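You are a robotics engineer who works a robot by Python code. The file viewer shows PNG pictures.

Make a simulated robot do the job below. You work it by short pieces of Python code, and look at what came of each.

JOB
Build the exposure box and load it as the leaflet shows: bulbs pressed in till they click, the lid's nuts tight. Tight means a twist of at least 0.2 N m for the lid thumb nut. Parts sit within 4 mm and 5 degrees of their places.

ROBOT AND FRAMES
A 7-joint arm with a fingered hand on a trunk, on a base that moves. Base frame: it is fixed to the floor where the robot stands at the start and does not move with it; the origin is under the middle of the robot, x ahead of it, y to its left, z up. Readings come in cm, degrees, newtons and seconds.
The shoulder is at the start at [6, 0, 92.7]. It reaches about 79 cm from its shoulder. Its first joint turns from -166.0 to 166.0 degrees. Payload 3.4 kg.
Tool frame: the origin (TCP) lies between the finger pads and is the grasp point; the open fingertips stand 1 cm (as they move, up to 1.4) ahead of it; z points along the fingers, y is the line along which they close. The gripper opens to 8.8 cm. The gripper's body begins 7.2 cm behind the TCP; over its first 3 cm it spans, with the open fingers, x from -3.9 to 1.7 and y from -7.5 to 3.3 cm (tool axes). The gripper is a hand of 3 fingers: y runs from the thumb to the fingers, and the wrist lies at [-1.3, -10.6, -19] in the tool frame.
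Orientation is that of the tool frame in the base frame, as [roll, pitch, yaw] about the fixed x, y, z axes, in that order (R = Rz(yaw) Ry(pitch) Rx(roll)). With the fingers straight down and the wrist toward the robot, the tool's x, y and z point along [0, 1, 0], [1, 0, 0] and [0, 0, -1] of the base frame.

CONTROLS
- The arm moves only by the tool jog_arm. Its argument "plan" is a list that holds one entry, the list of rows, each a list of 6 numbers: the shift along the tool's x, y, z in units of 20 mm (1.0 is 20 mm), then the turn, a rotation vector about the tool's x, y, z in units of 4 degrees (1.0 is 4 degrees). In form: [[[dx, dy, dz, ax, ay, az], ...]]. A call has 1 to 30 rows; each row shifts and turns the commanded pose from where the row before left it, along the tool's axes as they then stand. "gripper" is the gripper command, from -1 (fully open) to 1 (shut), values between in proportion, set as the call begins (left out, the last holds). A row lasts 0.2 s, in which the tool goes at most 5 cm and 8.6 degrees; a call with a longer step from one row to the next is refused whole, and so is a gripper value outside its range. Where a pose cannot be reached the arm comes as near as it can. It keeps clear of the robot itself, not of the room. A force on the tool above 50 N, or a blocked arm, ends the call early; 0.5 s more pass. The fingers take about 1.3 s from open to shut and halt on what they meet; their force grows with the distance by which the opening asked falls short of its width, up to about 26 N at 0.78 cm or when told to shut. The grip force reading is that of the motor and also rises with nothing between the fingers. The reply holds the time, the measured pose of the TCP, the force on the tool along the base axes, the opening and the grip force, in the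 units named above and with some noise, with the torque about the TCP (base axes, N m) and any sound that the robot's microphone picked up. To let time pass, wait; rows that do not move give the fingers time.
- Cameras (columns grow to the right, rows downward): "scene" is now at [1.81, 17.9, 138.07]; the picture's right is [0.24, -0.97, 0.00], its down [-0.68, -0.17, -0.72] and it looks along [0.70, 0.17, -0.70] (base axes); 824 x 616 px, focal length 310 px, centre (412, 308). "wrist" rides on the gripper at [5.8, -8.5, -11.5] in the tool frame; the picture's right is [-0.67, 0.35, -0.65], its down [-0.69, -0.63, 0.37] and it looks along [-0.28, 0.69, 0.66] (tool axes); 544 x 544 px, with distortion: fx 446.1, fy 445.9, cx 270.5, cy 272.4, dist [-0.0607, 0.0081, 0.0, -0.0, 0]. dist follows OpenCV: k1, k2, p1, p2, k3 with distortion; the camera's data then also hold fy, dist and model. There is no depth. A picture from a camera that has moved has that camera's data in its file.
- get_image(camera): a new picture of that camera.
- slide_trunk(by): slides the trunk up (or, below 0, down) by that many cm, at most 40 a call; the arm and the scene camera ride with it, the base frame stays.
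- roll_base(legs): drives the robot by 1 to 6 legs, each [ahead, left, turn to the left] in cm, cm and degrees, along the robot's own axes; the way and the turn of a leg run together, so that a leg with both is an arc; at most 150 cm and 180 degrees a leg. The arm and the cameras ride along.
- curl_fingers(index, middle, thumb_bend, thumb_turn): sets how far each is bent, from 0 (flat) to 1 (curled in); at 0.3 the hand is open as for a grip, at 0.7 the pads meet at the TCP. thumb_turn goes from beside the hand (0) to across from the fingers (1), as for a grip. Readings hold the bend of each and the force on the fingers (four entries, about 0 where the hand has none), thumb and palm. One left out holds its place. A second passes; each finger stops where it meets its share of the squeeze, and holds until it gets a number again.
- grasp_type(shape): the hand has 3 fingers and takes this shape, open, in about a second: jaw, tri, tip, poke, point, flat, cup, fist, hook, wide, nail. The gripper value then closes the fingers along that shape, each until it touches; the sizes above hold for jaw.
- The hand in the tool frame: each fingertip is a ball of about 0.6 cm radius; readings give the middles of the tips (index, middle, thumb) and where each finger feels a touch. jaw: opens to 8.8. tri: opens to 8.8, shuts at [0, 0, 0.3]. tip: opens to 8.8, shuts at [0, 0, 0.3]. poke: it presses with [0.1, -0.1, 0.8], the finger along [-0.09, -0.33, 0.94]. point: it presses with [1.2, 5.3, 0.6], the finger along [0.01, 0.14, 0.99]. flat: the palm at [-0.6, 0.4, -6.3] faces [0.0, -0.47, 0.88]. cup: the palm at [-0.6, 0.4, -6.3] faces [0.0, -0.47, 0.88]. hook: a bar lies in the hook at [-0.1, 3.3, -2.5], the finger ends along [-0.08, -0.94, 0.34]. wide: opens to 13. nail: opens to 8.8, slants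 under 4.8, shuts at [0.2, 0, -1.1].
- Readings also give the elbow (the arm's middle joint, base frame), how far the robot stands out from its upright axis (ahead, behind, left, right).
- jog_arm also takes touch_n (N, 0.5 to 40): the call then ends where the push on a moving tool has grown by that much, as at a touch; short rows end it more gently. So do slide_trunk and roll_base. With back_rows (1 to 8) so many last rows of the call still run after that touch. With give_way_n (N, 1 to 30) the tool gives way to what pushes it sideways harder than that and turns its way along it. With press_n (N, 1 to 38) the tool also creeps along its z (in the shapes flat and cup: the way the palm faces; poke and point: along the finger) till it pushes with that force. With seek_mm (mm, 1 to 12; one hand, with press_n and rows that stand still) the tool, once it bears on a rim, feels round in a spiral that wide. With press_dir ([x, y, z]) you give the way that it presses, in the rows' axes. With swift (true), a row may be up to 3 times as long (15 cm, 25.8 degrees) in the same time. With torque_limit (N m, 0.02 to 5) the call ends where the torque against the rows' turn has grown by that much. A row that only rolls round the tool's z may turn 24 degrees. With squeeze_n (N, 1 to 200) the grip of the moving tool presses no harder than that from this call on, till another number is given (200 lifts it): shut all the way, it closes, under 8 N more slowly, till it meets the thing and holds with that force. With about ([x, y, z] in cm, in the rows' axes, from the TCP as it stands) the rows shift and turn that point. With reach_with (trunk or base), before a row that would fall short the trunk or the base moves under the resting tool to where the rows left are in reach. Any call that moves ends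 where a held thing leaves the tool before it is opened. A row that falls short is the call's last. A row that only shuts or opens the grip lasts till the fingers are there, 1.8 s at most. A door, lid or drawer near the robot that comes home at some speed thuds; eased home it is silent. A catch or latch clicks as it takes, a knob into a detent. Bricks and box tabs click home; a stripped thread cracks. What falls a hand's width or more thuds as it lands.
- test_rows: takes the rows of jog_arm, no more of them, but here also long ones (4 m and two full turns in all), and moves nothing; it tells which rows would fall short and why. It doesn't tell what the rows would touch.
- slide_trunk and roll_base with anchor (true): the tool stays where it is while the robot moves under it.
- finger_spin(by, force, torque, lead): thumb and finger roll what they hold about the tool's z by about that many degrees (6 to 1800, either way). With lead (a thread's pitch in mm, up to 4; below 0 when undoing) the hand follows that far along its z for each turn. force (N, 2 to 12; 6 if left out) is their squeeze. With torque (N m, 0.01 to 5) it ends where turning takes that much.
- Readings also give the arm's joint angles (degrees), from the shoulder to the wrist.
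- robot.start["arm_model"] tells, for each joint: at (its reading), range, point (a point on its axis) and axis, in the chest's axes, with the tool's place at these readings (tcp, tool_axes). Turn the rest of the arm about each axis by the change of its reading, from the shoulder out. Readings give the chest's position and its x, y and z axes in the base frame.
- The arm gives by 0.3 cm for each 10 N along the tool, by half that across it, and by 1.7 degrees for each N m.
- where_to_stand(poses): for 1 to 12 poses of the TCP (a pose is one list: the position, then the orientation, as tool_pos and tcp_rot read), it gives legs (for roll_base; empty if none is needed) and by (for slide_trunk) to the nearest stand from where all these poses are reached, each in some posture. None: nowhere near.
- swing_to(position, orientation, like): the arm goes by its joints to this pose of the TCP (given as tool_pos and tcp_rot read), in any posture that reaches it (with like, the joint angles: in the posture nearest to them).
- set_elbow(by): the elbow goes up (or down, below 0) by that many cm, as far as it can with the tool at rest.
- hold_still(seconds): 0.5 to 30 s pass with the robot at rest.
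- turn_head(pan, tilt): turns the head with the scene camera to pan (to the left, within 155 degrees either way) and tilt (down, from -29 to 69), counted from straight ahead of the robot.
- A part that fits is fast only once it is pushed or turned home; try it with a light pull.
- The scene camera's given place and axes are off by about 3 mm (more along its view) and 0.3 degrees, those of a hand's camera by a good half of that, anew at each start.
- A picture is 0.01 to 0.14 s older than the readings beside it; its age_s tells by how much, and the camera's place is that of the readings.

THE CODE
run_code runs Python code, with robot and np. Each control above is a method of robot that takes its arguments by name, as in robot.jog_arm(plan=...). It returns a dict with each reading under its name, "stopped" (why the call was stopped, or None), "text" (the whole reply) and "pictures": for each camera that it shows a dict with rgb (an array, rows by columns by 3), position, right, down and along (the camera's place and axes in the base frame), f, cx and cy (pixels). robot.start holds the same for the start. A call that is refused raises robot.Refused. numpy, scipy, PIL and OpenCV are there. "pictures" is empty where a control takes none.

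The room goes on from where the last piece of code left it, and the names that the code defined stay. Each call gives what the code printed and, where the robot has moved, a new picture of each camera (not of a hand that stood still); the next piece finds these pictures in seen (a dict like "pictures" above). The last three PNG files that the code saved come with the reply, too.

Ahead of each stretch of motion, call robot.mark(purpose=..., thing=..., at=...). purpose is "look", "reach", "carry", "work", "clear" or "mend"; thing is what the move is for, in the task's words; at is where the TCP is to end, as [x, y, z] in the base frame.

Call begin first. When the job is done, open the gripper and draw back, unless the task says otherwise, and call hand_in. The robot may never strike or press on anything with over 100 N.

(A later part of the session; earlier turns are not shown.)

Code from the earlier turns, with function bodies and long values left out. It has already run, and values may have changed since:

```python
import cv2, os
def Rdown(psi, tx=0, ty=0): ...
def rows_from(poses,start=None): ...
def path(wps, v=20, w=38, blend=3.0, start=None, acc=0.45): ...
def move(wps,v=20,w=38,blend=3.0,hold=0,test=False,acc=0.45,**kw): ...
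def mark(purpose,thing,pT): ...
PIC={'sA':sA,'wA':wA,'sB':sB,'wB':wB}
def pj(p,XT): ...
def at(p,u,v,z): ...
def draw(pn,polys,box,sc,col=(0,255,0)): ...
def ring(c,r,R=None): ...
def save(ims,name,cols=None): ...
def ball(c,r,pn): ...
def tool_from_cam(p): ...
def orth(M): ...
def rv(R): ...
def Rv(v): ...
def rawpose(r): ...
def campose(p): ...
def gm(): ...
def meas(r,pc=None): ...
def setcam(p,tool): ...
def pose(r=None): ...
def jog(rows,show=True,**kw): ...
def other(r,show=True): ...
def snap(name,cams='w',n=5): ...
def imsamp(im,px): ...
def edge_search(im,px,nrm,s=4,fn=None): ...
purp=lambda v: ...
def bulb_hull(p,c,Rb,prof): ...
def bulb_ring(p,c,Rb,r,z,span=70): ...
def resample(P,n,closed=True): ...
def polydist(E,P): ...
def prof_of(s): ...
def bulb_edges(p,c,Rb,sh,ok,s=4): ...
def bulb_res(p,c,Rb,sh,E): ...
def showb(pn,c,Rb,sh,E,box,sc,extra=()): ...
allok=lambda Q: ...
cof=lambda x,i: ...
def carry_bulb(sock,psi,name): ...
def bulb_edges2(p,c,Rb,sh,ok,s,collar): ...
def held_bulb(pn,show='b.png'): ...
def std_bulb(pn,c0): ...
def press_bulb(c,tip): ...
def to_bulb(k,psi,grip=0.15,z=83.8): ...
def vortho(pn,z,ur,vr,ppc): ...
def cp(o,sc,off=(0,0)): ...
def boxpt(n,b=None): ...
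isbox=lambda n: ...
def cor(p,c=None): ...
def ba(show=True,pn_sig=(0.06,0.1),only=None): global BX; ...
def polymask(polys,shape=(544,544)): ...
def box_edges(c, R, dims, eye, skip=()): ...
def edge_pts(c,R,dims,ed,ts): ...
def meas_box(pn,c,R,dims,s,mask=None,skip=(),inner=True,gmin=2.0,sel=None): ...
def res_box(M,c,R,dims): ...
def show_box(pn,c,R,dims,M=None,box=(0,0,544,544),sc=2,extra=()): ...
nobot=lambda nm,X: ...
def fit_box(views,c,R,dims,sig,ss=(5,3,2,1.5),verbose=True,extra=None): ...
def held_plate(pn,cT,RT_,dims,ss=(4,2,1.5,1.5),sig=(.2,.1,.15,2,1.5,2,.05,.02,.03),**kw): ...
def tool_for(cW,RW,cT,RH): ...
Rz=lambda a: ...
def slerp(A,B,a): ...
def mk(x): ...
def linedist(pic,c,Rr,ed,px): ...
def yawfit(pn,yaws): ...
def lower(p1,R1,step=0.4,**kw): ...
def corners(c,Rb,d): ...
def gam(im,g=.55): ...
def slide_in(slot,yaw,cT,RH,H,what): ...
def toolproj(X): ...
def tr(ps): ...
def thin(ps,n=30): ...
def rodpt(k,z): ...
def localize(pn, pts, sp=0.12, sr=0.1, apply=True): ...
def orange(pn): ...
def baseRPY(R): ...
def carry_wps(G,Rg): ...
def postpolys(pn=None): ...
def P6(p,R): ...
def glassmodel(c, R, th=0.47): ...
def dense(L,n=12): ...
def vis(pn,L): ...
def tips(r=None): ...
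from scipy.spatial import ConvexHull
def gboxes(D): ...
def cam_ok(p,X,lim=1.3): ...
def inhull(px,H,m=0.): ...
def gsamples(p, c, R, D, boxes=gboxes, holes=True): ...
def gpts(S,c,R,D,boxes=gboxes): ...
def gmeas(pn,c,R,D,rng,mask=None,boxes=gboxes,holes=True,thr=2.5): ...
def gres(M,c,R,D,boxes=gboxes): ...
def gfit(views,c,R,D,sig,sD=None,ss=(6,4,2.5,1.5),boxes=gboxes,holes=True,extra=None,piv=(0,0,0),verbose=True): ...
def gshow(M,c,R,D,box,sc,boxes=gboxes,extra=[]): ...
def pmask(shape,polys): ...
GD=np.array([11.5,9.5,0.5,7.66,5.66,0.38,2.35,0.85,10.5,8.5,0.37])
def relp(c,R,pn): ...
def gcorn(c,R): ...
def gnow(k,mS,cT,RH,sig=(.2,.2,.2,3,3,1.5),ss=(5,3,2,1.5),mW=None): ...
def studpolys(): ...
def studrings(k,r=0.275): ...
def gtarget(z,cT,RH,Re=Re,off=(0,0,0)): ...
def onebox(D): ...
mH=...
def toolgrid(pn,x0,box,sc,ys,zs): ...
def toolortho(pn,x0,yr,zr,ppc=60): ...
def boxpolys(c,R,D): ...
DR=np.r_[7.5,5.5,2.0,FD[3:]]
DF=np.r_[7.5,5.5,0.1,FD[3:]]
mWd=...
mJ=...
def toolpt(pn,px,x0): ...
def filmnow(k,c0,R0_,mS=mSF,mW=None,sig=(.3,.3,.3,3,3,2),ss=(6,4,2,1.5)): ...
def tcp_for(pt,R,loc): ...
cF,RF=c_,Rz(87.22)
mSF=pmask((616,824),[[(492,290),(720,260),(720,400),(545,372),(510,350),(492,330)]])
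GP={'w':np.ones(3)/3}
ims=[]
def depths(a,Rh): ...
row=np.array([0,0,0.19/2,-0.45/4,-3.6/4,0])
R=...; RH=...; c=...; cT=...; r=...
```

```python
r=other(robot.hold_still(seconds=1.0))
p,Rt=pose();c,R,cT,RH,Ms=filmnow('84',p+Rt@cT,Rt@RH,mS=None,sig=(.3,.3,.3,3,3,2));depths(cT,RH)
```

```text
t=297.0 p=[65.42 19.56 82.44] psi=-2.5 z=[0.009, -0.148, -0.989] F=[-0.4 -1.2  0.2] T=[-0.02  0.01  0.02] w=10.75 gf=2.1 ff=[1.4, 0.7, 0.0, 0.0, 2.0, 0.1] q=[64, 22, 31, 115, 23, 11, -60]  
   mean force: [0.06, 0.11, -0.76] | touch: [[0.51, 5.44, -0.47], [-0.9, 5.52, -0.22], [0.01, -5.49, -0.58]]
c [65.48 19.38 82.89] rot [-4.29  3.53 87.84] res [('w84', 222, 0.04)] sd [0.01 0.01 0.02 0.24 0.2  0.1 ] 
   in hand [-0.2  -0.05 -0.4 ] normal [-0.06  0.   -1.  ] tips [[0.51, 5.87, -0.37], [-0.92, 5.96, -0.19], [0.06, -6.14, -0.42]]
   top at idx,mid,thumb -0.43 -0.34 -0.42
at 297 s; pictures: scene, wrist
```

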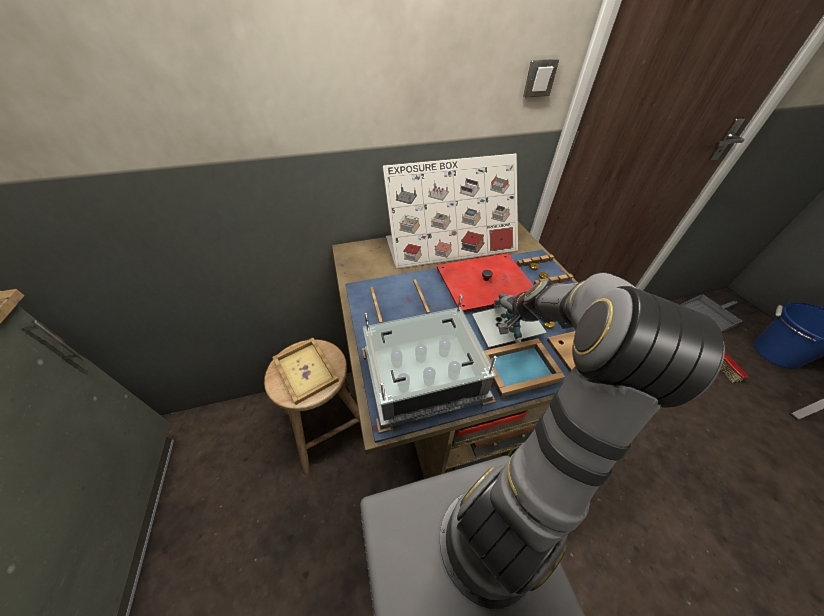

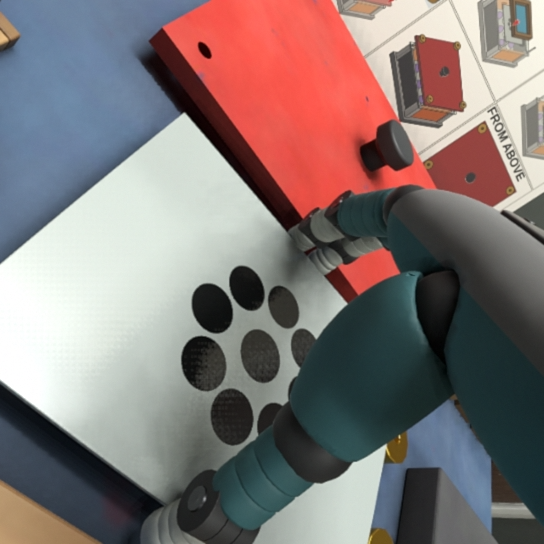

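```python
p0,R0=pose();Rl=Rz(87.8)@RH.T
r=move([(p0+[0,0,1.6],R0),(p0+[0,0,3.5],slerp(R0,Rl,0.7))],v=5,w=12,acc=0.5,blend=0.8)
p,Rt=pose();c,R,cT,RH,Ms=filmnow('85',p+Rt@cT,Rt@RH,mS=None,sig=(.3,.3,.3,3,3,2));depths(cT,RH)
```

```text
t=298.7 p=[65.57 19.55 85.93] psi=-2.5 z=[0.001, -0.089, -0.996] F=[ 0.  -0.2  0.2] T=[ 0.05  0.01 -0.02] w=10.74 gf=2.6 ff=[1.6, 1.0, 0.1, 0.1, 2.6, 0.1] q=[65, 19, 30, 111, 23, 21, -57]  
   touch: [[0.5, 5.46, -0.41], [-0.88, 5.42, -0.23], [-0.02, -5.5, -0.49]] | joints allow a turn about the tool's z of: [10.0, -130.0]
   est [65.56 19.51 85.96] psi -2.57 innov [ 0.11 -0.   -0.06] [-0.02 -0.04 -0.09]
c [65.54 19.35 86.38] rot [-0.71  0.95 87.44] res [('w85', 225, 0.06)] sd [0.01 0.01 0.02 0.22 0.19 0.09] 
   in hand [-0.2  -0.01 -0.4 ] normal [-0.07  0.01 -1.  ] tips [[0.51, 5.95, -0.38], [-0.92, 5.96, -0.19], [-0.06, -6.06, -0.54]]
   top at idx,mid,thumb -0.40 -0.31 -0.45
at 299 s; pictures: scene, wrist
```

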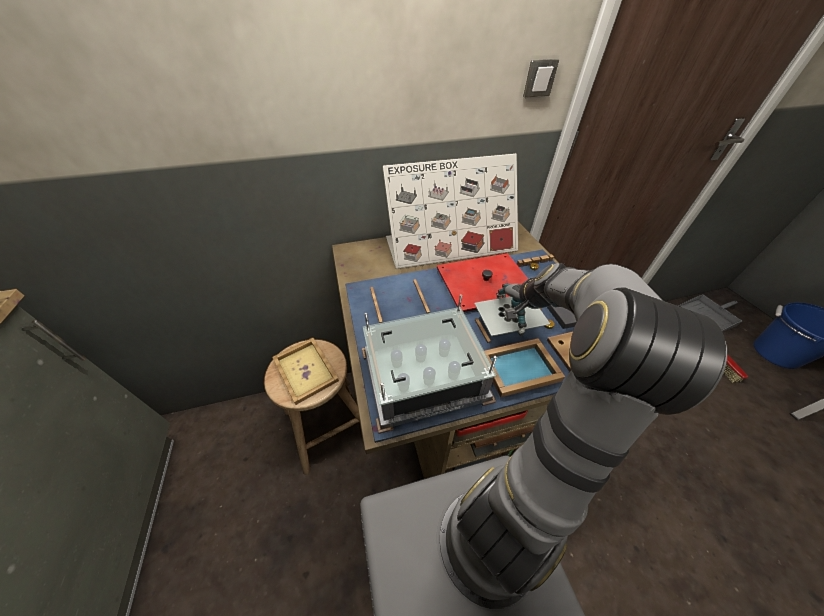

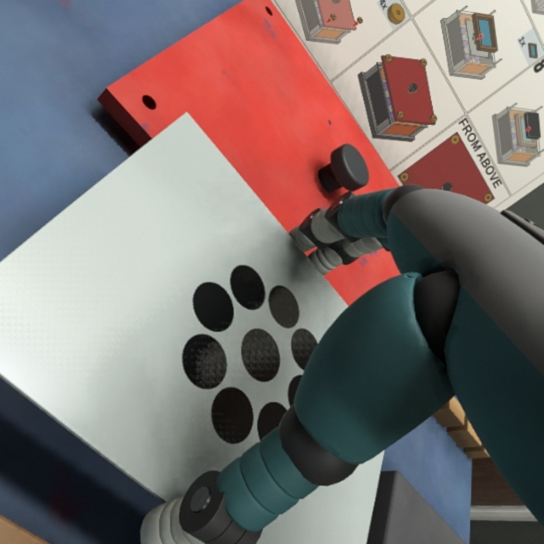

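```python
p0,R0=pose()
pt,Rt=tool_for(np.array([57.62,44.06,92.4]),Rz(89.85),cT,RH);print(pt,Rt[:,2])
wps=[(np.array([64.6,21.5,97.2]),slerp(R0,Rt,0.5)),(np.r_[pt[:2],97.2],Rt),(pt,Rt)]
ps=path(wps,v=11,w=30,blend=3.0,acc=0.7);t=tr(ps);print(len(ps),t)
print([p_.round(1).tolist() for p_,R_ in ps])
if t.startswith('every'):
    r=jog(rows_from(ps))
    snap('86','ws',3)
```

```text
[57.63 44.23 91.99] [ 0.01 -0.07 -1.  ]
22 every row is in reach
[[65.5, 19.6, 86.3], [65.5, 19.7, 87.2], [65.3, 20.0, 88.7], [65.1, 20.4, 90.8], [65.0, 20.7, 92.9], [64.8, 21.2, 95.0], [64.4, 22.1, 96.5], [63.9, 23.6, 97.1], [63.3, 25.7, 97.2], [62.7, 27.8, 97.2], [62.0, 29.9, 97.2], [61.4, 32.0, 97.2], [60.7, 34.1, 97.2], [60.1, 36.2, 97.2], [59.5, 38.2, 97.2], [58.8, 40.3, 97.2], [58.2, 42.4, 97.1], [57.8, 43.7, 96.4], [57.6, 44.2, 94.8], [57.6, 44.2, 93.2], [57.6, 44.2, 92.3], [57.6, 44.2, 92.0]]
t=304.8 p=[57.53 44.15 91.71] psi=-0.2 z=[0.003, -0.066, -0.998] F=[-0.2  0.6 -0.6] T=[ 0.01  0.02 -0.02] w=10.78 gf=1.8 ff=[1.0, 0.9, 0.1, 0.0, 1.9, 0.1] q=[31, -28, 28, 142, 24, 27, -21]  
   touch: [[0.46, 5.46, -0.4], [-0.89, 5.53, -0.21], [-0.04, -5.55, -0.41]] | joints allow a turn about the tool's z of: [0.0, -180.0]
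   est [57.57 44.18 91.87] psi -0.17 innov [-0.12 -0.1  -0.23] [ 0.25  0.14 -0.02]
at 305 s; pictures: scene, wrist
```

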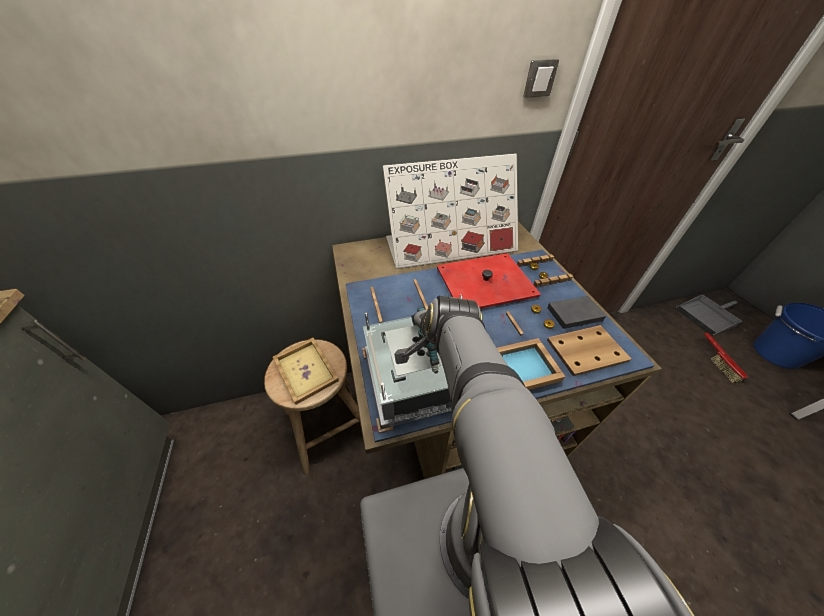

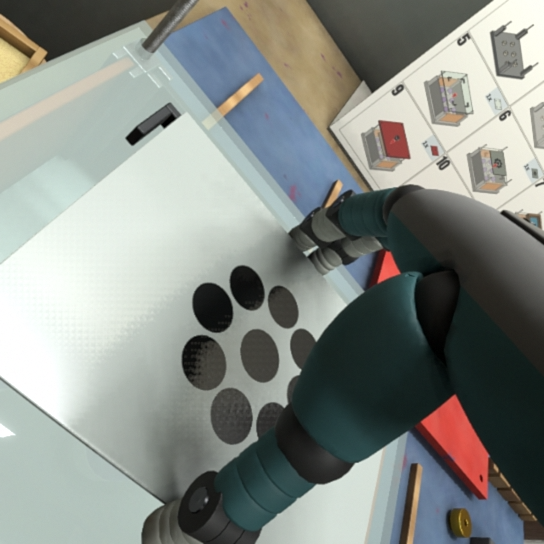

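```python
def projmask(pn,c,R,D,grow=3):
    p=cor(PIC[pn]);V=c+onebox(D)[0]@R.T;E=[]
    for i in range(8):
        for k in range(3):
            if not (i>>k)&1: E.append(np.linspace(V[i],V[i|1<<k],30))
    E=np.concatenate(E);E=E[cam_ok(p,E)];px=pj(p,E);H=ConvexHull(px);m=pmask(p['rgb'].shape,[px[H.vertices]])
    return cv2.dilate(m,np.ones((2*grow+1,2*grow+1),np.uint8))
mS86=pmask((616,824),[[(408,305),(440,290),(490,295),(520,380),(560,440),(450,440),(447,380),(428,378),(420,355),(405,366),(392,362),(395,348),(412,338)]])
p,Rt=pose();GP['w']=np.array([1.5,-0.3,-0.3])
c,R,D,Ms=gfit([('w86',mWd)],p+Rt@cT,Rt@RH,DF,(.1,.1,.1,1.5,1.5,1),ss=(3,2,1.5),boxes=onebox,holes=False);cT,RH=relp(c,R,'w86');depths(cT,RH)
GP['w']=None
mg=mWd|projmask('w86',c,R,DF)
cG,RG,D_,Mg=gfit([('w86',mg)],(57.62,44.05,90.53),Rz(89.85),GD,[.25,.25,.1,.05,.05,.15],ss=(5,3,2,1.5),holes=False)
cG2,RG2,D_,Mg2=gfit([('s86',mS86|projmask('s86',c,R,DF,1))],(57.62,44.05,90.53),Rz(89.85),GD,[.25,.25,.02,.05,.05,.3],ss=(3,2,1.5),holes=False)
save([gshow(Ms[0],c,R,DF,(0,0,544,544),1.7,onebox),gshow(Mg[0],cG,RG,GD,(0,0,300,300),3)],'a.png')
save([gshow(Mg2[0],cG2,RG2,GD,(355,305,465,415),8,extra=dense(boxpolys(c,R,DF)[:1]))],'b.png')
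print(c-cG,R[:,2])
```

```text
c [57.53 43.98 92.31] rot [ 0.66  0.06 90.21] res [('w86', 218, 0.08)] sd [0.   0.02 0.02 0.24 0.2  0.09] 
   top at idx,mid,thumb -0.42 -0.31 -0.52
c [57.68 44.18 90.62] rot [-0.01  0.01 89.92] res [('w86', 205, 0.06)] sd [0.01 0.03 0.01 0.05 0.04 0.1 ] 
c [57.63 44.18 90.53] rot [ 0.    0.   89.96] res [('s86', 190, 0.13)] sd [0.02 0.03 0.02 0.05 0.05 0.17] 
[-0.15 -0.2   1.7 ] [ 0.01 -0.01  1.  ]
at 305 s; pictures: a.png, b.png
```

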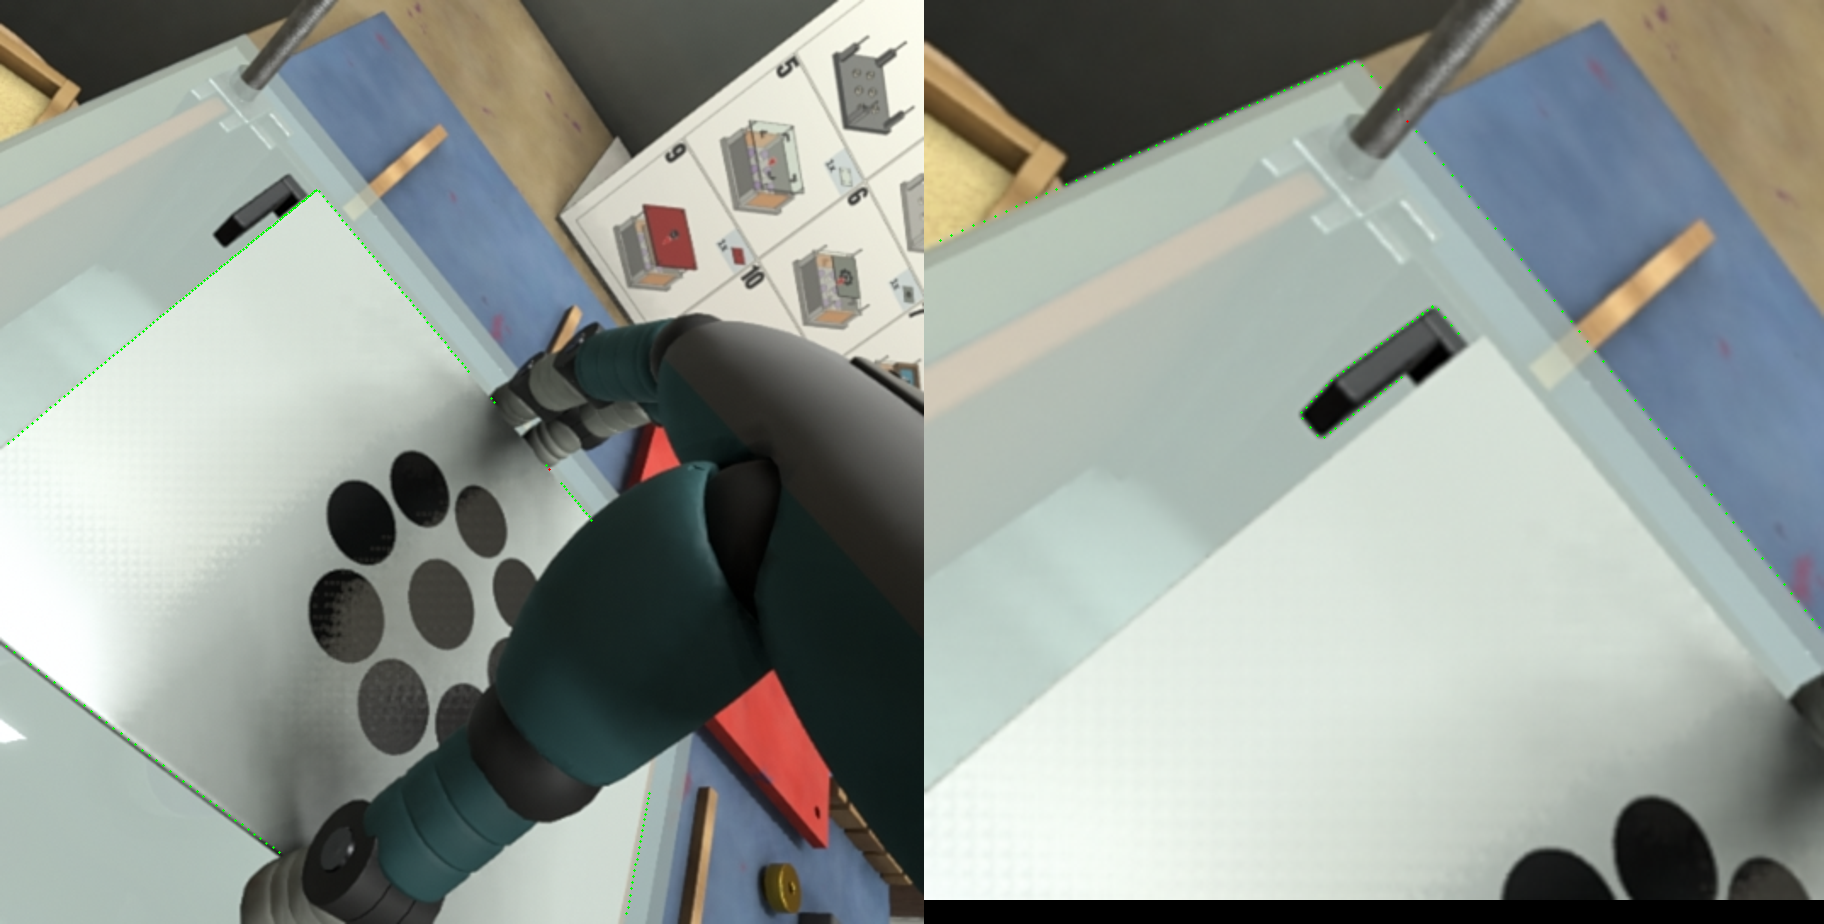

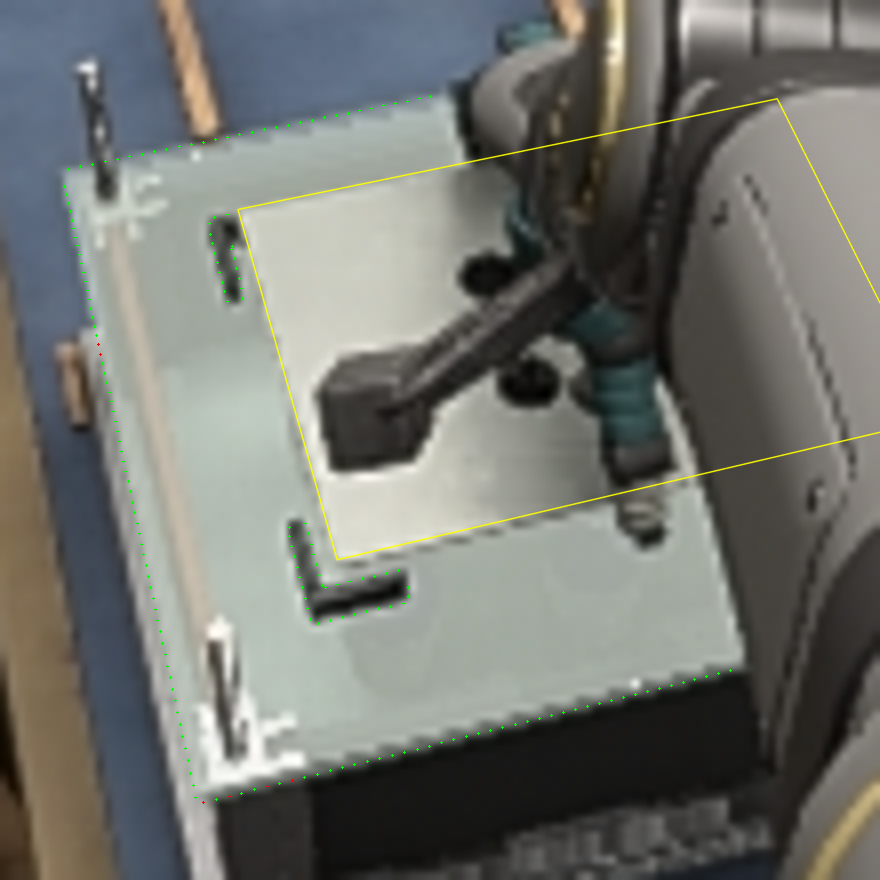

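```python
pt,Rt=tool_for(cG+[0,0,0.76],Rz(89.92),cT,RH);p0,R0=pose()
r=move([(np.r_[pt[:2],p0[2]-0.2],Rt),(pt,Rt)],v=1.2,w=3,acc=0.3,blend=0.1,touch_n=1.5)
snap('87','ws',3)
p,Rt=pose();GP['w']=np.array([1.5,-0.3,-0.3])
c,R,D,Ms=gfit([('w87',mWd)],p+Rt@cT,Rt@RH,DF,(.1,.1,.1,1.5,1.5,1),ss=(3,2,1.5),boxes=onebox,holes=False);cT,RH=relp(c,R,'w87');depths(cT,RH)
GP['w']=None
cG,RG,D_,Mg=gfit([('w87',mWd|projmask('w87',c,R,DF))],cG,RG,GD,[.25,.25,.1,.05,.05,.15],ss=(4,3,2,1.5),holes=False)
print(c-cG,R[:,2])
save([draw('w87',[],(90,50,260,200),6),draw('s87',[],(355,305,465,415),8)],'a.png')
```

```text
t=306.4 p=[57.72 44.35 90.94] psi=-0.1 z=[0.012, -0.08, -0.997] F=[ 0.8 -0.4  0. ] T=[-0.   -0.04 -0.02] w=10.78 gf=2.8 ff=[1.2, 0.9, 0.1, 0.1, 2.0, 0.0] q=[32, -27, 30, 143, 24, 24, -20]  
   touch: [[0.43, 5.49, -0.39], [-0.92, 5.5, -0.17], [-0.06, -5.48, -0.38]] | joints allow a turn about the tool's z of: [0.0, -180.0]
   est [57.71 44.38 90.93] psi -0.35 innov [-0.05 -0.01  0.02] [ 0.01 -0.3  -0.32]
c [57.69 44.18 91.31] rot [-0.08 -0.37 90.13] res [('w87', 220, 0.12)] sd [0.   0.01 0.02 0.24 0.2  0.1 ] 
   top at idx,mid,thumb -0.38 -0.26 -0.43
c [57.74 44.13 90.58] rot [ 0.01 -0.02 89.83] res [('w87', 212, 0.1)] sd [0.01 0.03 0.01 0.05 0.04 0.1 ] 
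[-0.05  0.05  0.74] [-0.01 -0.    1.  ]
at 306 s; pictures: scene, wrist, a.png
```

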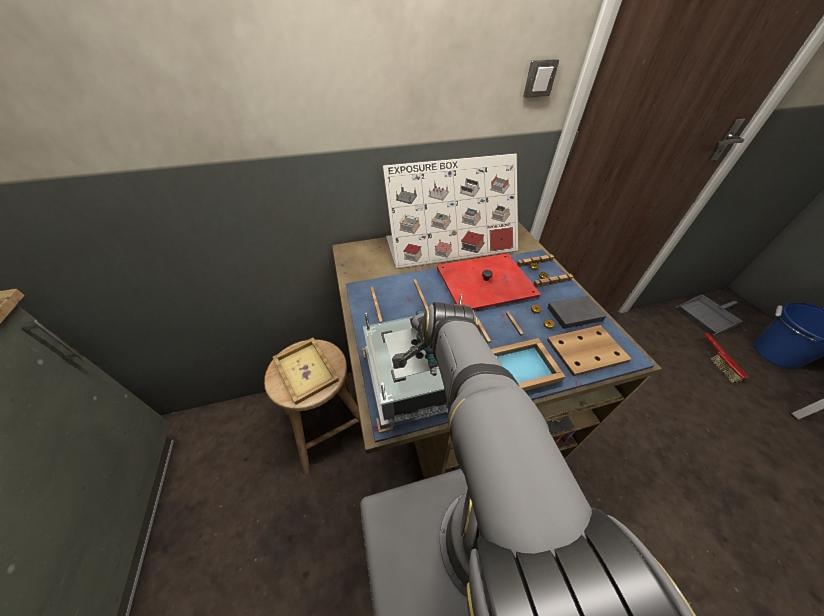

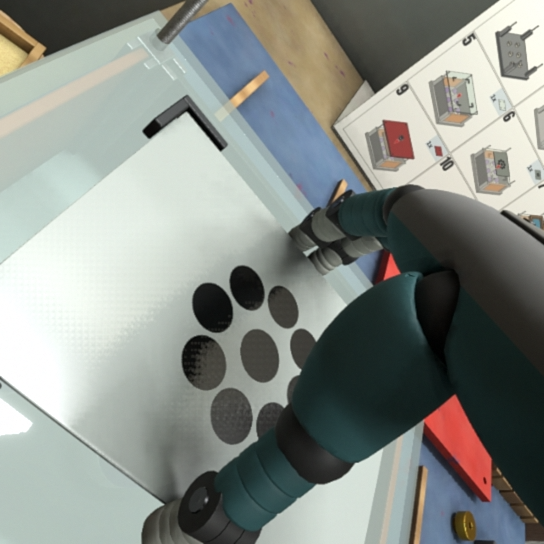

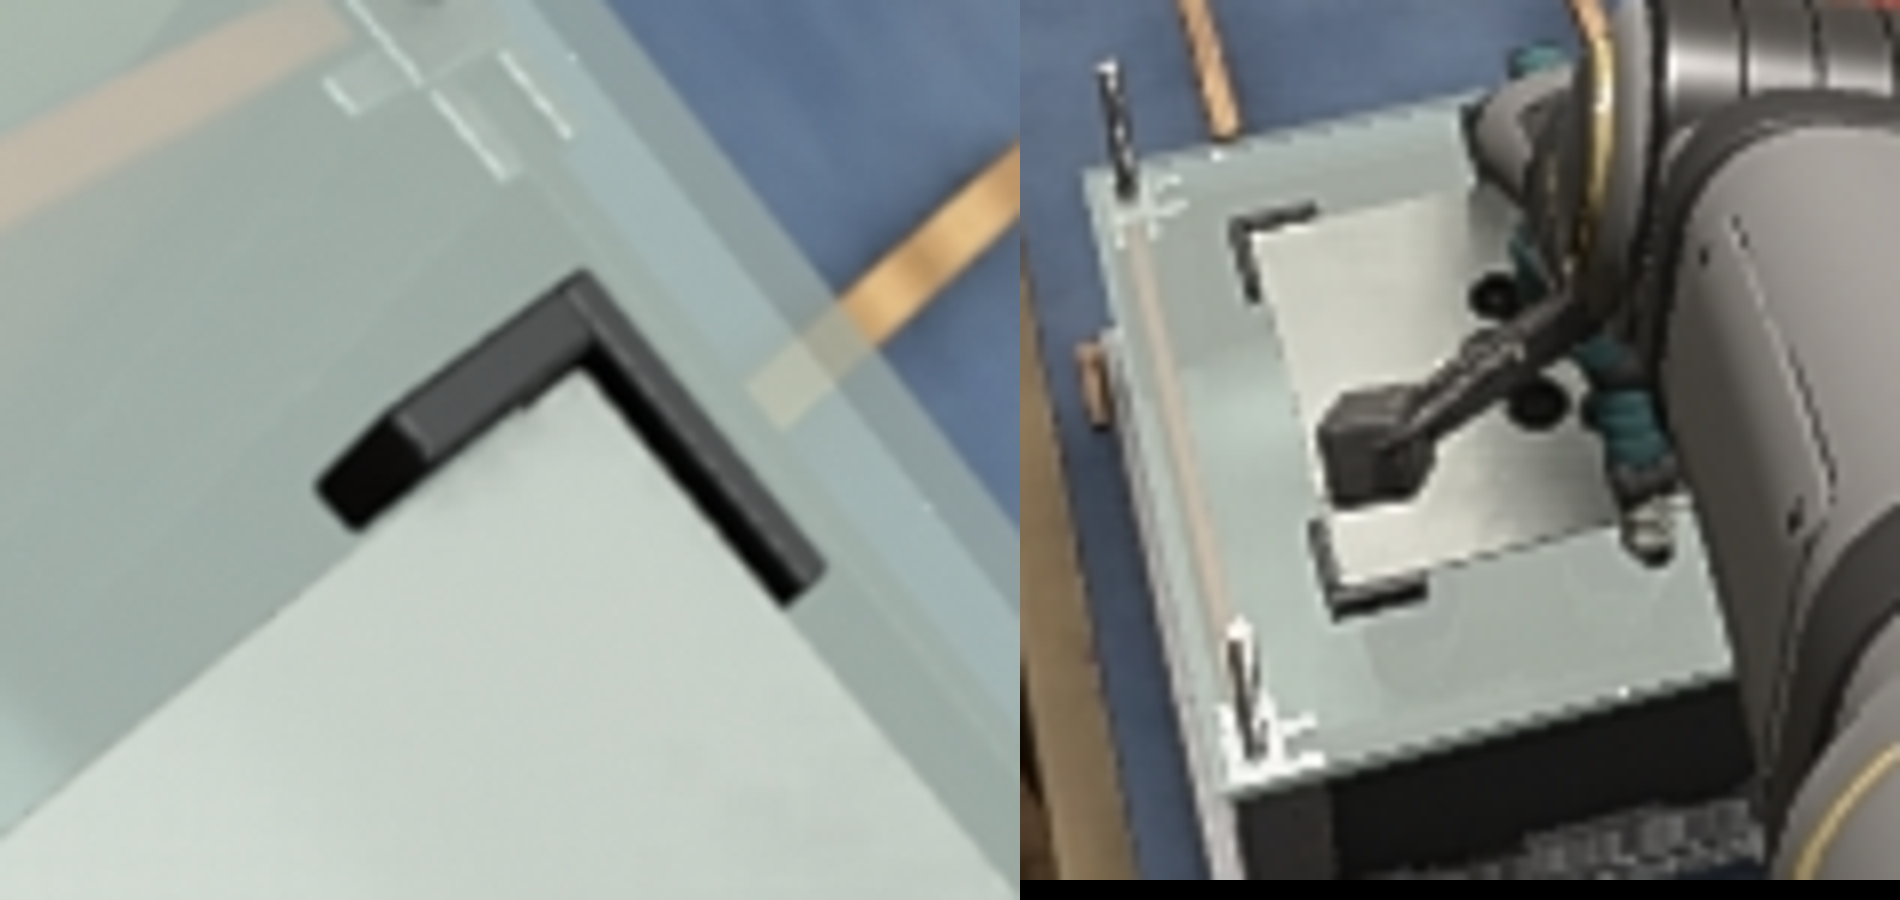

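```python
GP['w']=np.array([1.0,0,-0.6])
mSR=pmask((616,824),[[(408,305),(440,290),(490,295),(505,350),(530,385),(560,440),(450,440),(400,400)]])
cR,RR,D_,Ms=gfit([('w82',mWd),('w2',mH),('w3',mH),('w33',mH),('s87',mSR),('s85',pmask((616,824),[[(470,290),(560,290),(560,338),(495,345),(498,390),(470,390)]]))],(52.9,22.88,83.7),Rz(89.9),DR,[.2,.2,.1,.05,.05,1],[.05,.05,.2]+[1e-6]*8,ss=(3,2,1.5),boxes=onebox,holes=False)
GP['w']=None
p0,R0=pose();Rr=Rdown(0,0,-3)
pR=np.array([52.9,22.95,86.5])
ps=path([(np.r_[p0[:2],98.2],R0),(np.r_[pR[:2],98.2],Rr),(pR,Rr)],v=20,blend=3);t=tr(ps);print(len(ps),t)
mark('clear','film',np.r_[p0[:2],98])
r=jog([[0.]*6]*2,gripper=-0.87)
snap('88','w',2)
if t.startswith('every') and r['grip_width']>11.5:
    mark('reach','screen frame',(52.9,22.9,82.1))
    r=jog(rows_from(path([(np.r_[p0[:2],98.2],R0),(np.r_[pR[:2],98.2],Rr),(pR,Rr)],v=20,blend=3))+[[0.]*6])
    snap('89','ws',3)
    save([draw('w88',[],(60,50,300,250),4),draw('s89',[],(355,300,505,420),6.5)],'a.png')
```

```text
c [52.92 22.87 83.7 ] rot [ 0.    0.01 89.83] res [('w82', 19, 0.07), ('w2', 109, 0.17), ('w3', 112, 0.08), ('w33', 78, 0.12), ('s87', 75, 0.05), ('s85', 83, 0.05)] sd [0.05 0.01 0.02 0.05 0.05 0.08] [7.5  5.48 1.98 0.   0.   0.   0.   0.   0.   0.   0.  ]
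13 every row is in reach
t=307.8 p=[57.75 44.33 90.9 ] psi=-0.1 z=[0.012, -0.08, -0.997] F=[ 0.6 -0.1  0.9] T=[ 0.03 -0.02  0.03] w=12.16 gf=0.0 ff=[0.0, 0.0, 0.1, 0.0, 0.1, 0.0] q=[32, -27, 30, 143, 24, 24, -20]  
   mean force: [0.2, 0.2, -0.24] | joints allow a turn about the tool's z of: [0.0, -180.0]
   est [57.71 44.37 90.92] psi -0.30 innov [ 0.01 -0.02 -0.03] [-0.  -0.2 -0.2]
t=311.0 p=[52.83 23.08 86.43] psi=-0.2 z=[-0.0, -0.051, -0.999] F=[ 0.8 -0.4  0.6] T=[-0.   -0.01  0.01] w=12.16 gf=0.0 ff=[0.0, 0.0, 0.1, 0.0, 0.1, 0.0] q=[23, -6, -27, 136, 49, 32, -90]  
   joints allow a turn about the tool's z of: [20.0, -180.0]
   est [52.9  22.98 86.46] psi -0.11 innov [ 0.01  0.05 -0.07] [0.05 0.1  0.2 ]
at 311 s; pictures: scene, wrist, a.png
```

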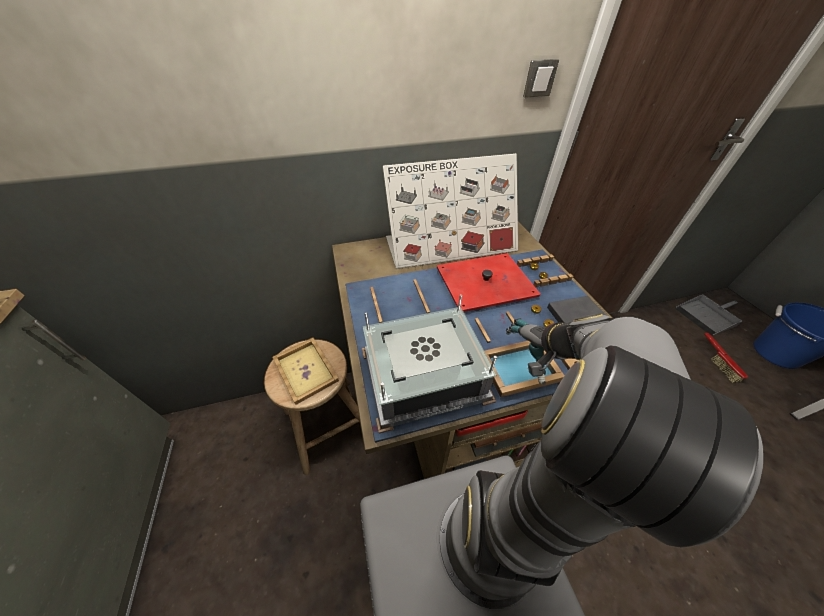

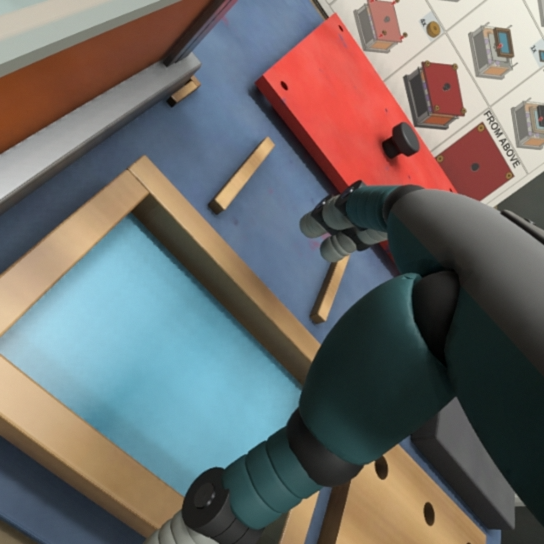

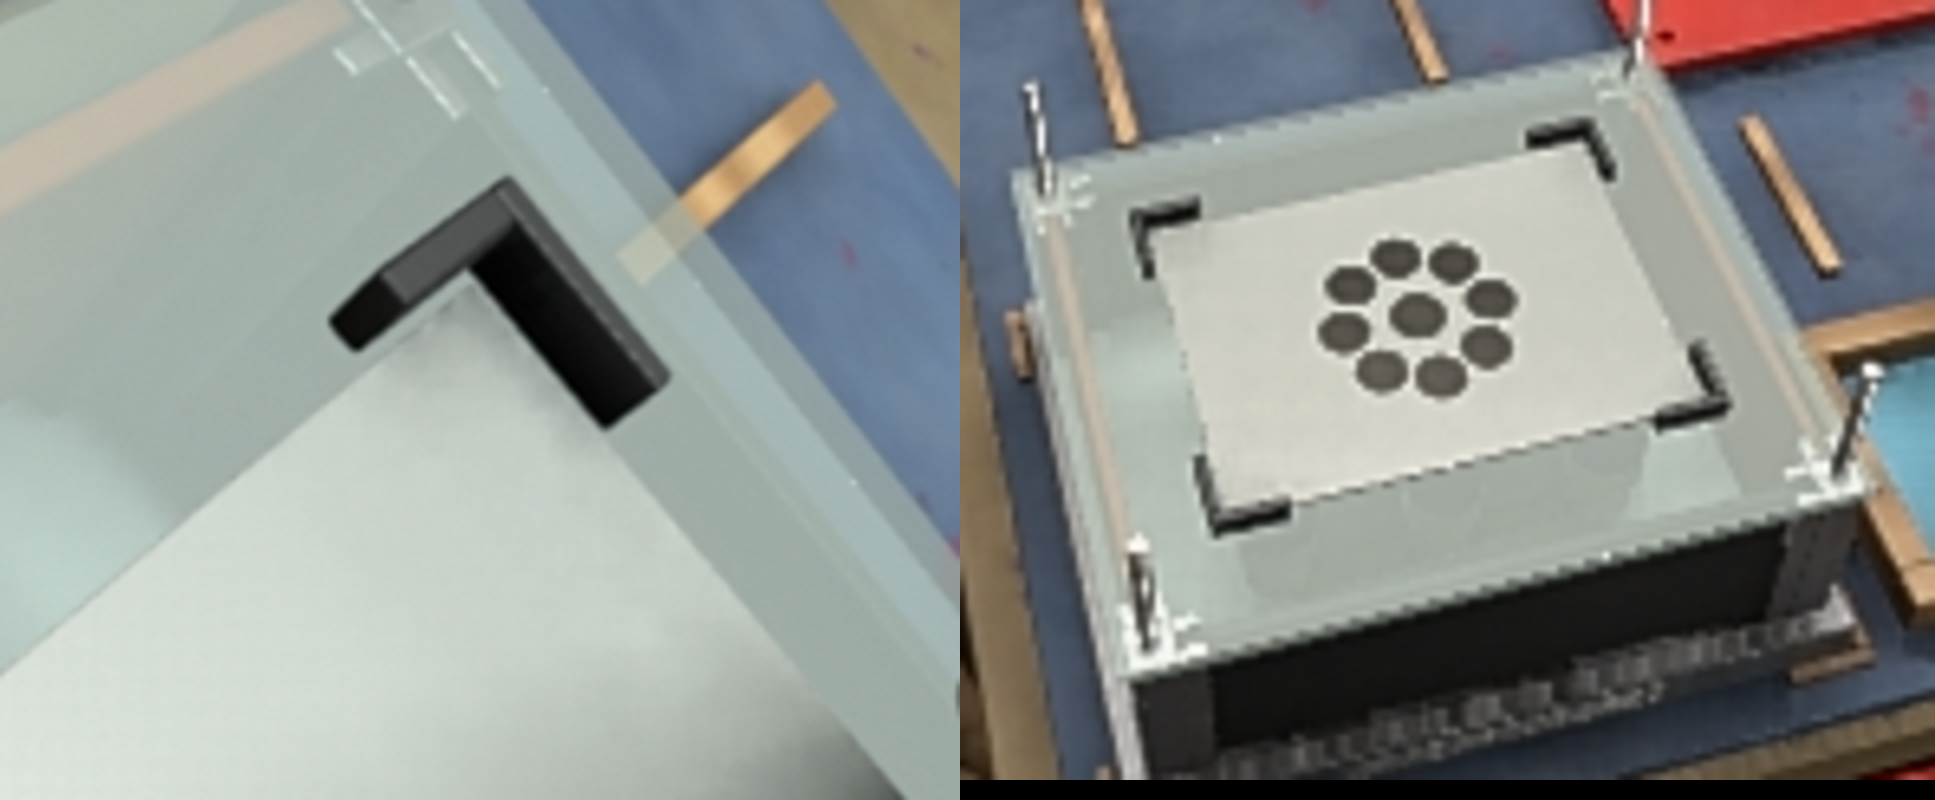

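```python
GP['w']=np.array([1.0,0,-0.6])
cR,RR,D_,Ms=gfit([('w89',mWd)],(52.92,22.87,83.7),Rz(89.83),DR,[.2,.2,.1,.05,.05,1],ss=(3,2,1.5),boxes=onebox,holes=False)
GP['w']=None
p=cor(PIC['w89'])
for nm,px,z in [('inner BL top',(149,193),83.7),('inner FL top',(-3,354),83.7),('inner front',(183,497),83.7),('inner back',(301,382),83.7),('inner left',(0,340),83.7)]:
    X=at(p,*px,z);print(nm,RR.T@(X-cR))
for z in (81.7,81.8,81.9,82.0): print(z,RR.T@(at(p,132,213,z)-cR))
save([gshow(Ms[0],cR,RR,DR,(0,100,400,544),2.2,onebox),draw('w89',[],(100,140,200,240),9)],'a.png')
```

```text
c [52.99 22.79 83.74] rot [-0.    0.01 89.86] res [('w89', 209, 0.04)] sd [0.01 0.01 0.01 0.05 0.05 0.1 ] 
inner BL top [ 6.21 -4.19 -0.04]
inner FL top [ 5.94  4.3  -0.04]
inner front [-1.57  4.26 -0.04]
inner back [-4.52 -2.91 -0.04]
inner left [ 6.15  3.95 -0.04]
81.7 [ 6.03 -4.46 -2.04]
81.8 [ 6.04 -4.38 -1.94]
81.9 [ 6.04 -4.3  -1.84]
82.0 [ 6.04 -4.22 -1.74]
at 311 s; pictures: a.png
```

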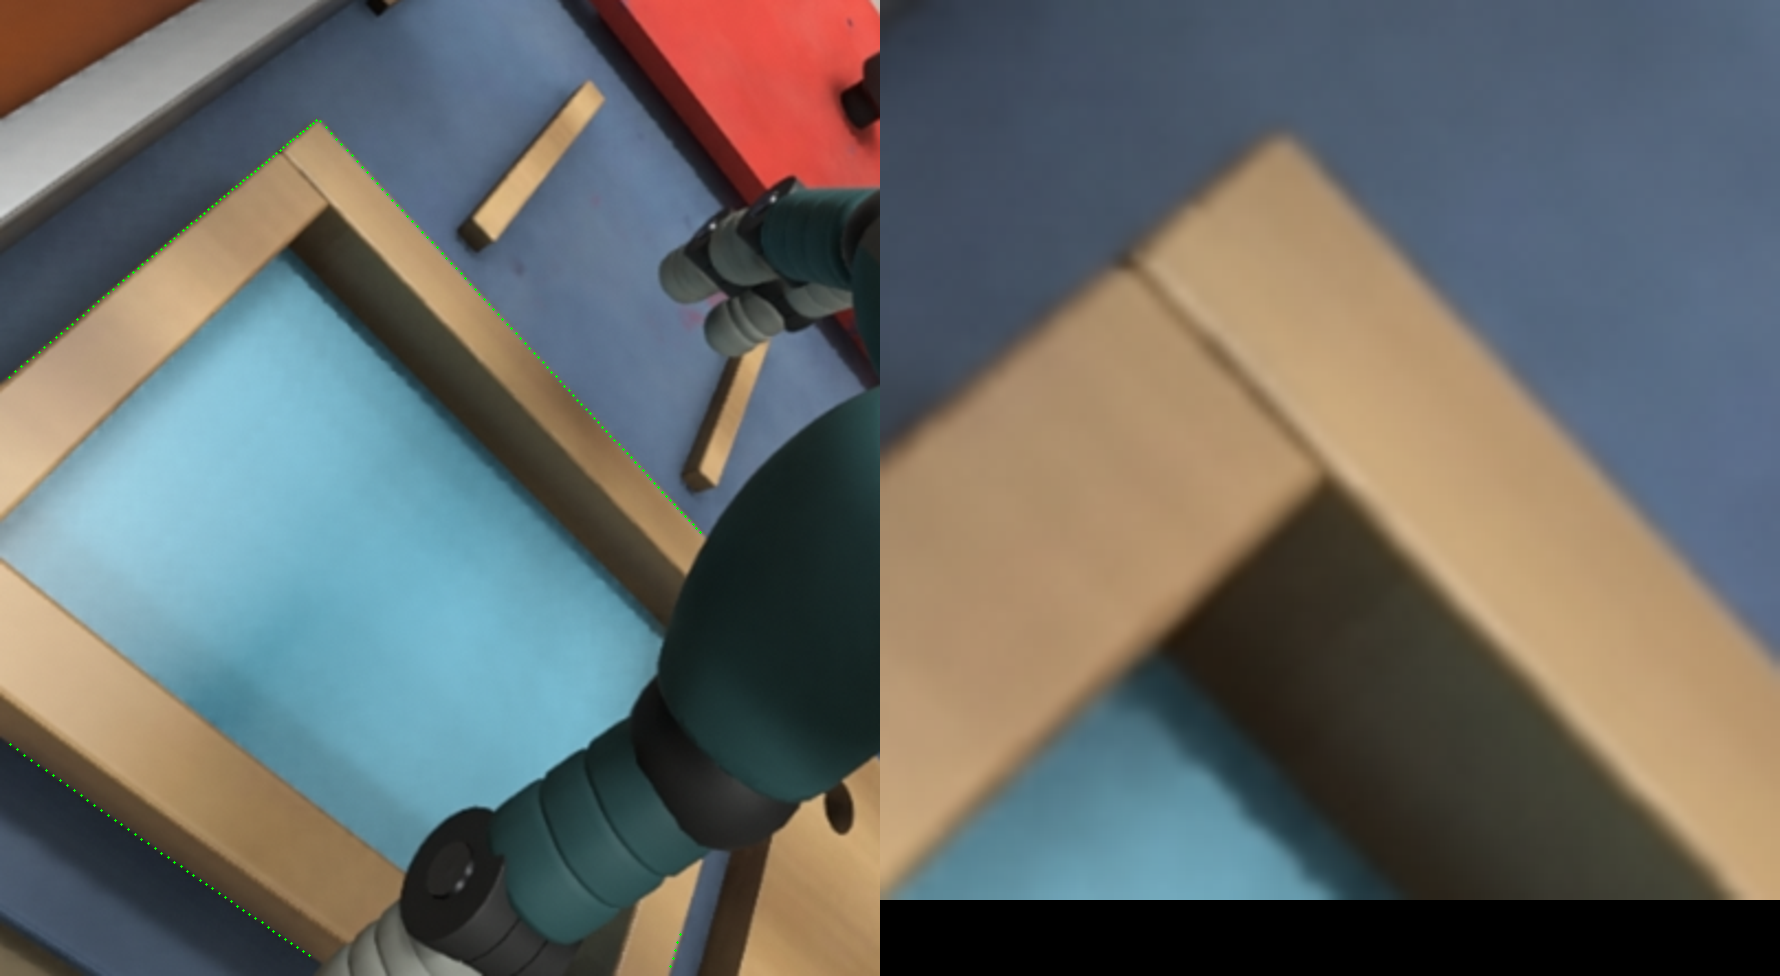

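```python
Rr=Rdown(-0.15,0,-3);pR=np.array([52.99,22.88,82.55])
r=move([(np.r_[pR[:2],85.3],Rr),(pR,Rr)],v=2.5,acc=0.3,blend=0.3,touch_n=3)
def framenow(k,c0,R0_,sig=(.2,.2,.2,2,2,1.5),ss=(5,3,2,1.5)):
    snap(k,'ws',2);GP['w']=np.array([1.0,0,-0.6])
    c,R,D,Ms=gfit([('w'+k,mWd)],c0,R0_,DR,sig,ss=ss,boxes=onebox,holes=False);GP['w']=None
    cT,RH=relp(c,R,'w'+k);print('   in hand',cT,'normal',RH[:,2],'world n',R[:,2]);return c,R,cT,RH,Ms
if not r['stopped']:
    mark('work','screen frame',pR)
    r=jog([[0.]*6]*4,gripper=1,squeeze_n=5);print(r['fingertips'])
    c,R,cT,RH,Ms=framenow('90',cR,RR)
    if r['finger forces'][4]>2.5:
        mark('carry','screen frame',(57.6,44.1,91.4))
        p0,R0=pose();r=move([(p0+[0,0,2.0],R0)],v=4,acc=0.5)
        p,Rt=pose();c,R,cT,RH,Ms=framenow('91',p+Rt@cT,Rt@RH)
    save([gshow(Ms[0],c,R,DR,(0,0,544,544),1.7,onebox)],'a.png')
```

```text
t=313.5 p=[53.02 22.93 82.59] psi=-0.3 z=[-0.002, -0.051, -0.999] F=[-0.6  1.3 -0.5] T=[-0.02  0.04  0.03] w=12.16 gf=0.1 ff=[0.1, 0.1, 0.0, 0.0, 0.8, 0.1] q=[23, 2, -28, 138, 66, 30, -107]  
   touch: [-, -, [-0.06, -5.58, -1.32]] | joints allow a turn about the tool's z of: [360.0, -190.0]
   est [53.01 22.87 82.57] psi -0.18 innov [ 0.05 -0.01  0.04] [0.08 0.11 0.08]
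t=315.0 p=[53.03 22.87 82.62] psi=-0.1 z=[-0.004, -0.051, -0.999] F=[-1.7 -0.2  3.4] T=[0.03 0.03 0.01] w=10.91 gf=5.3 ff=[5.6, 2.6, 0.0, 0.0, 9.3, 0.0] q=[23, 2, -28, 138, 65, 30, -107]  
   mean force: [0.25, 0.03, 1.71] | touch: [[0.63, 5.43, -1.34], [-0.99, 5.41, -0.08], [0.02, -5.61, -1.12]] | joints allow a turn about the tool's z of: [360.0, -190.0]
   est [53.   22.88 82.58] psi -0.17 innov [-0.02  0.02  0.04] [ 0.12  0.13 -0.06]
[[0.59, 6.03, -0.42], [-0.87, 5.8, -0.09], [0.06, -6.35, -0.75]]
c [52.93 22.82 83.7 ] rot [-0.08  0.04 89.63] res [('w90', 231, 0.04)] sd [0.01 0.01 0.02 0.28 0.18 0.09] 
   in hand [-0.11 -0.07 -1.12] normal [-0.05 -0.   -1.  ] world n [-0.  0.  1.]
t=316.5 p=[53.12 22.84 84.33] psi=-0.1 z=[0.002, -0.051, -0.999] F=[ 0.7 -0.5  2.4] T=[ 0.02 -0.1   0.02] w=10.23 gf=5.3 ff=[1.5, 0.4, 0.0, 0.0, 0.0, 0.0] q=[22, -2, -28, 137, 58, 30, -100] 
   STOP: stopped in row 5: the held thing left the tool; the commanded pose is now the measured one 
   touch: [[0.52, 4.61, 0.51], [-0.86, 4.74, 0.65], -] | joints allow a turn about the tool's z of: [20.0, -190.0] | stopped in row 5: the held thing left the tool; the commanded pose is now the measured one
   est [53.07 22.78 84.36] psi -0.11 innov [ 0.07 -0.1  -0.22] [-0.17 -0.02 -0.05]
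c [52.99 22.59 85.46] rot [-0.37  0.03 90.27] res [('w91', 75, 0.05)] sd [0.02 0.18 0.16 1.59 0.95 0.19] 
   in hand [-0.24 -0.08 -1.09] normal [-0.05 -0.   -1.  ] world n [-0.  0.  1.]
at 317 s; pictures: scene, wrist, a.png
```

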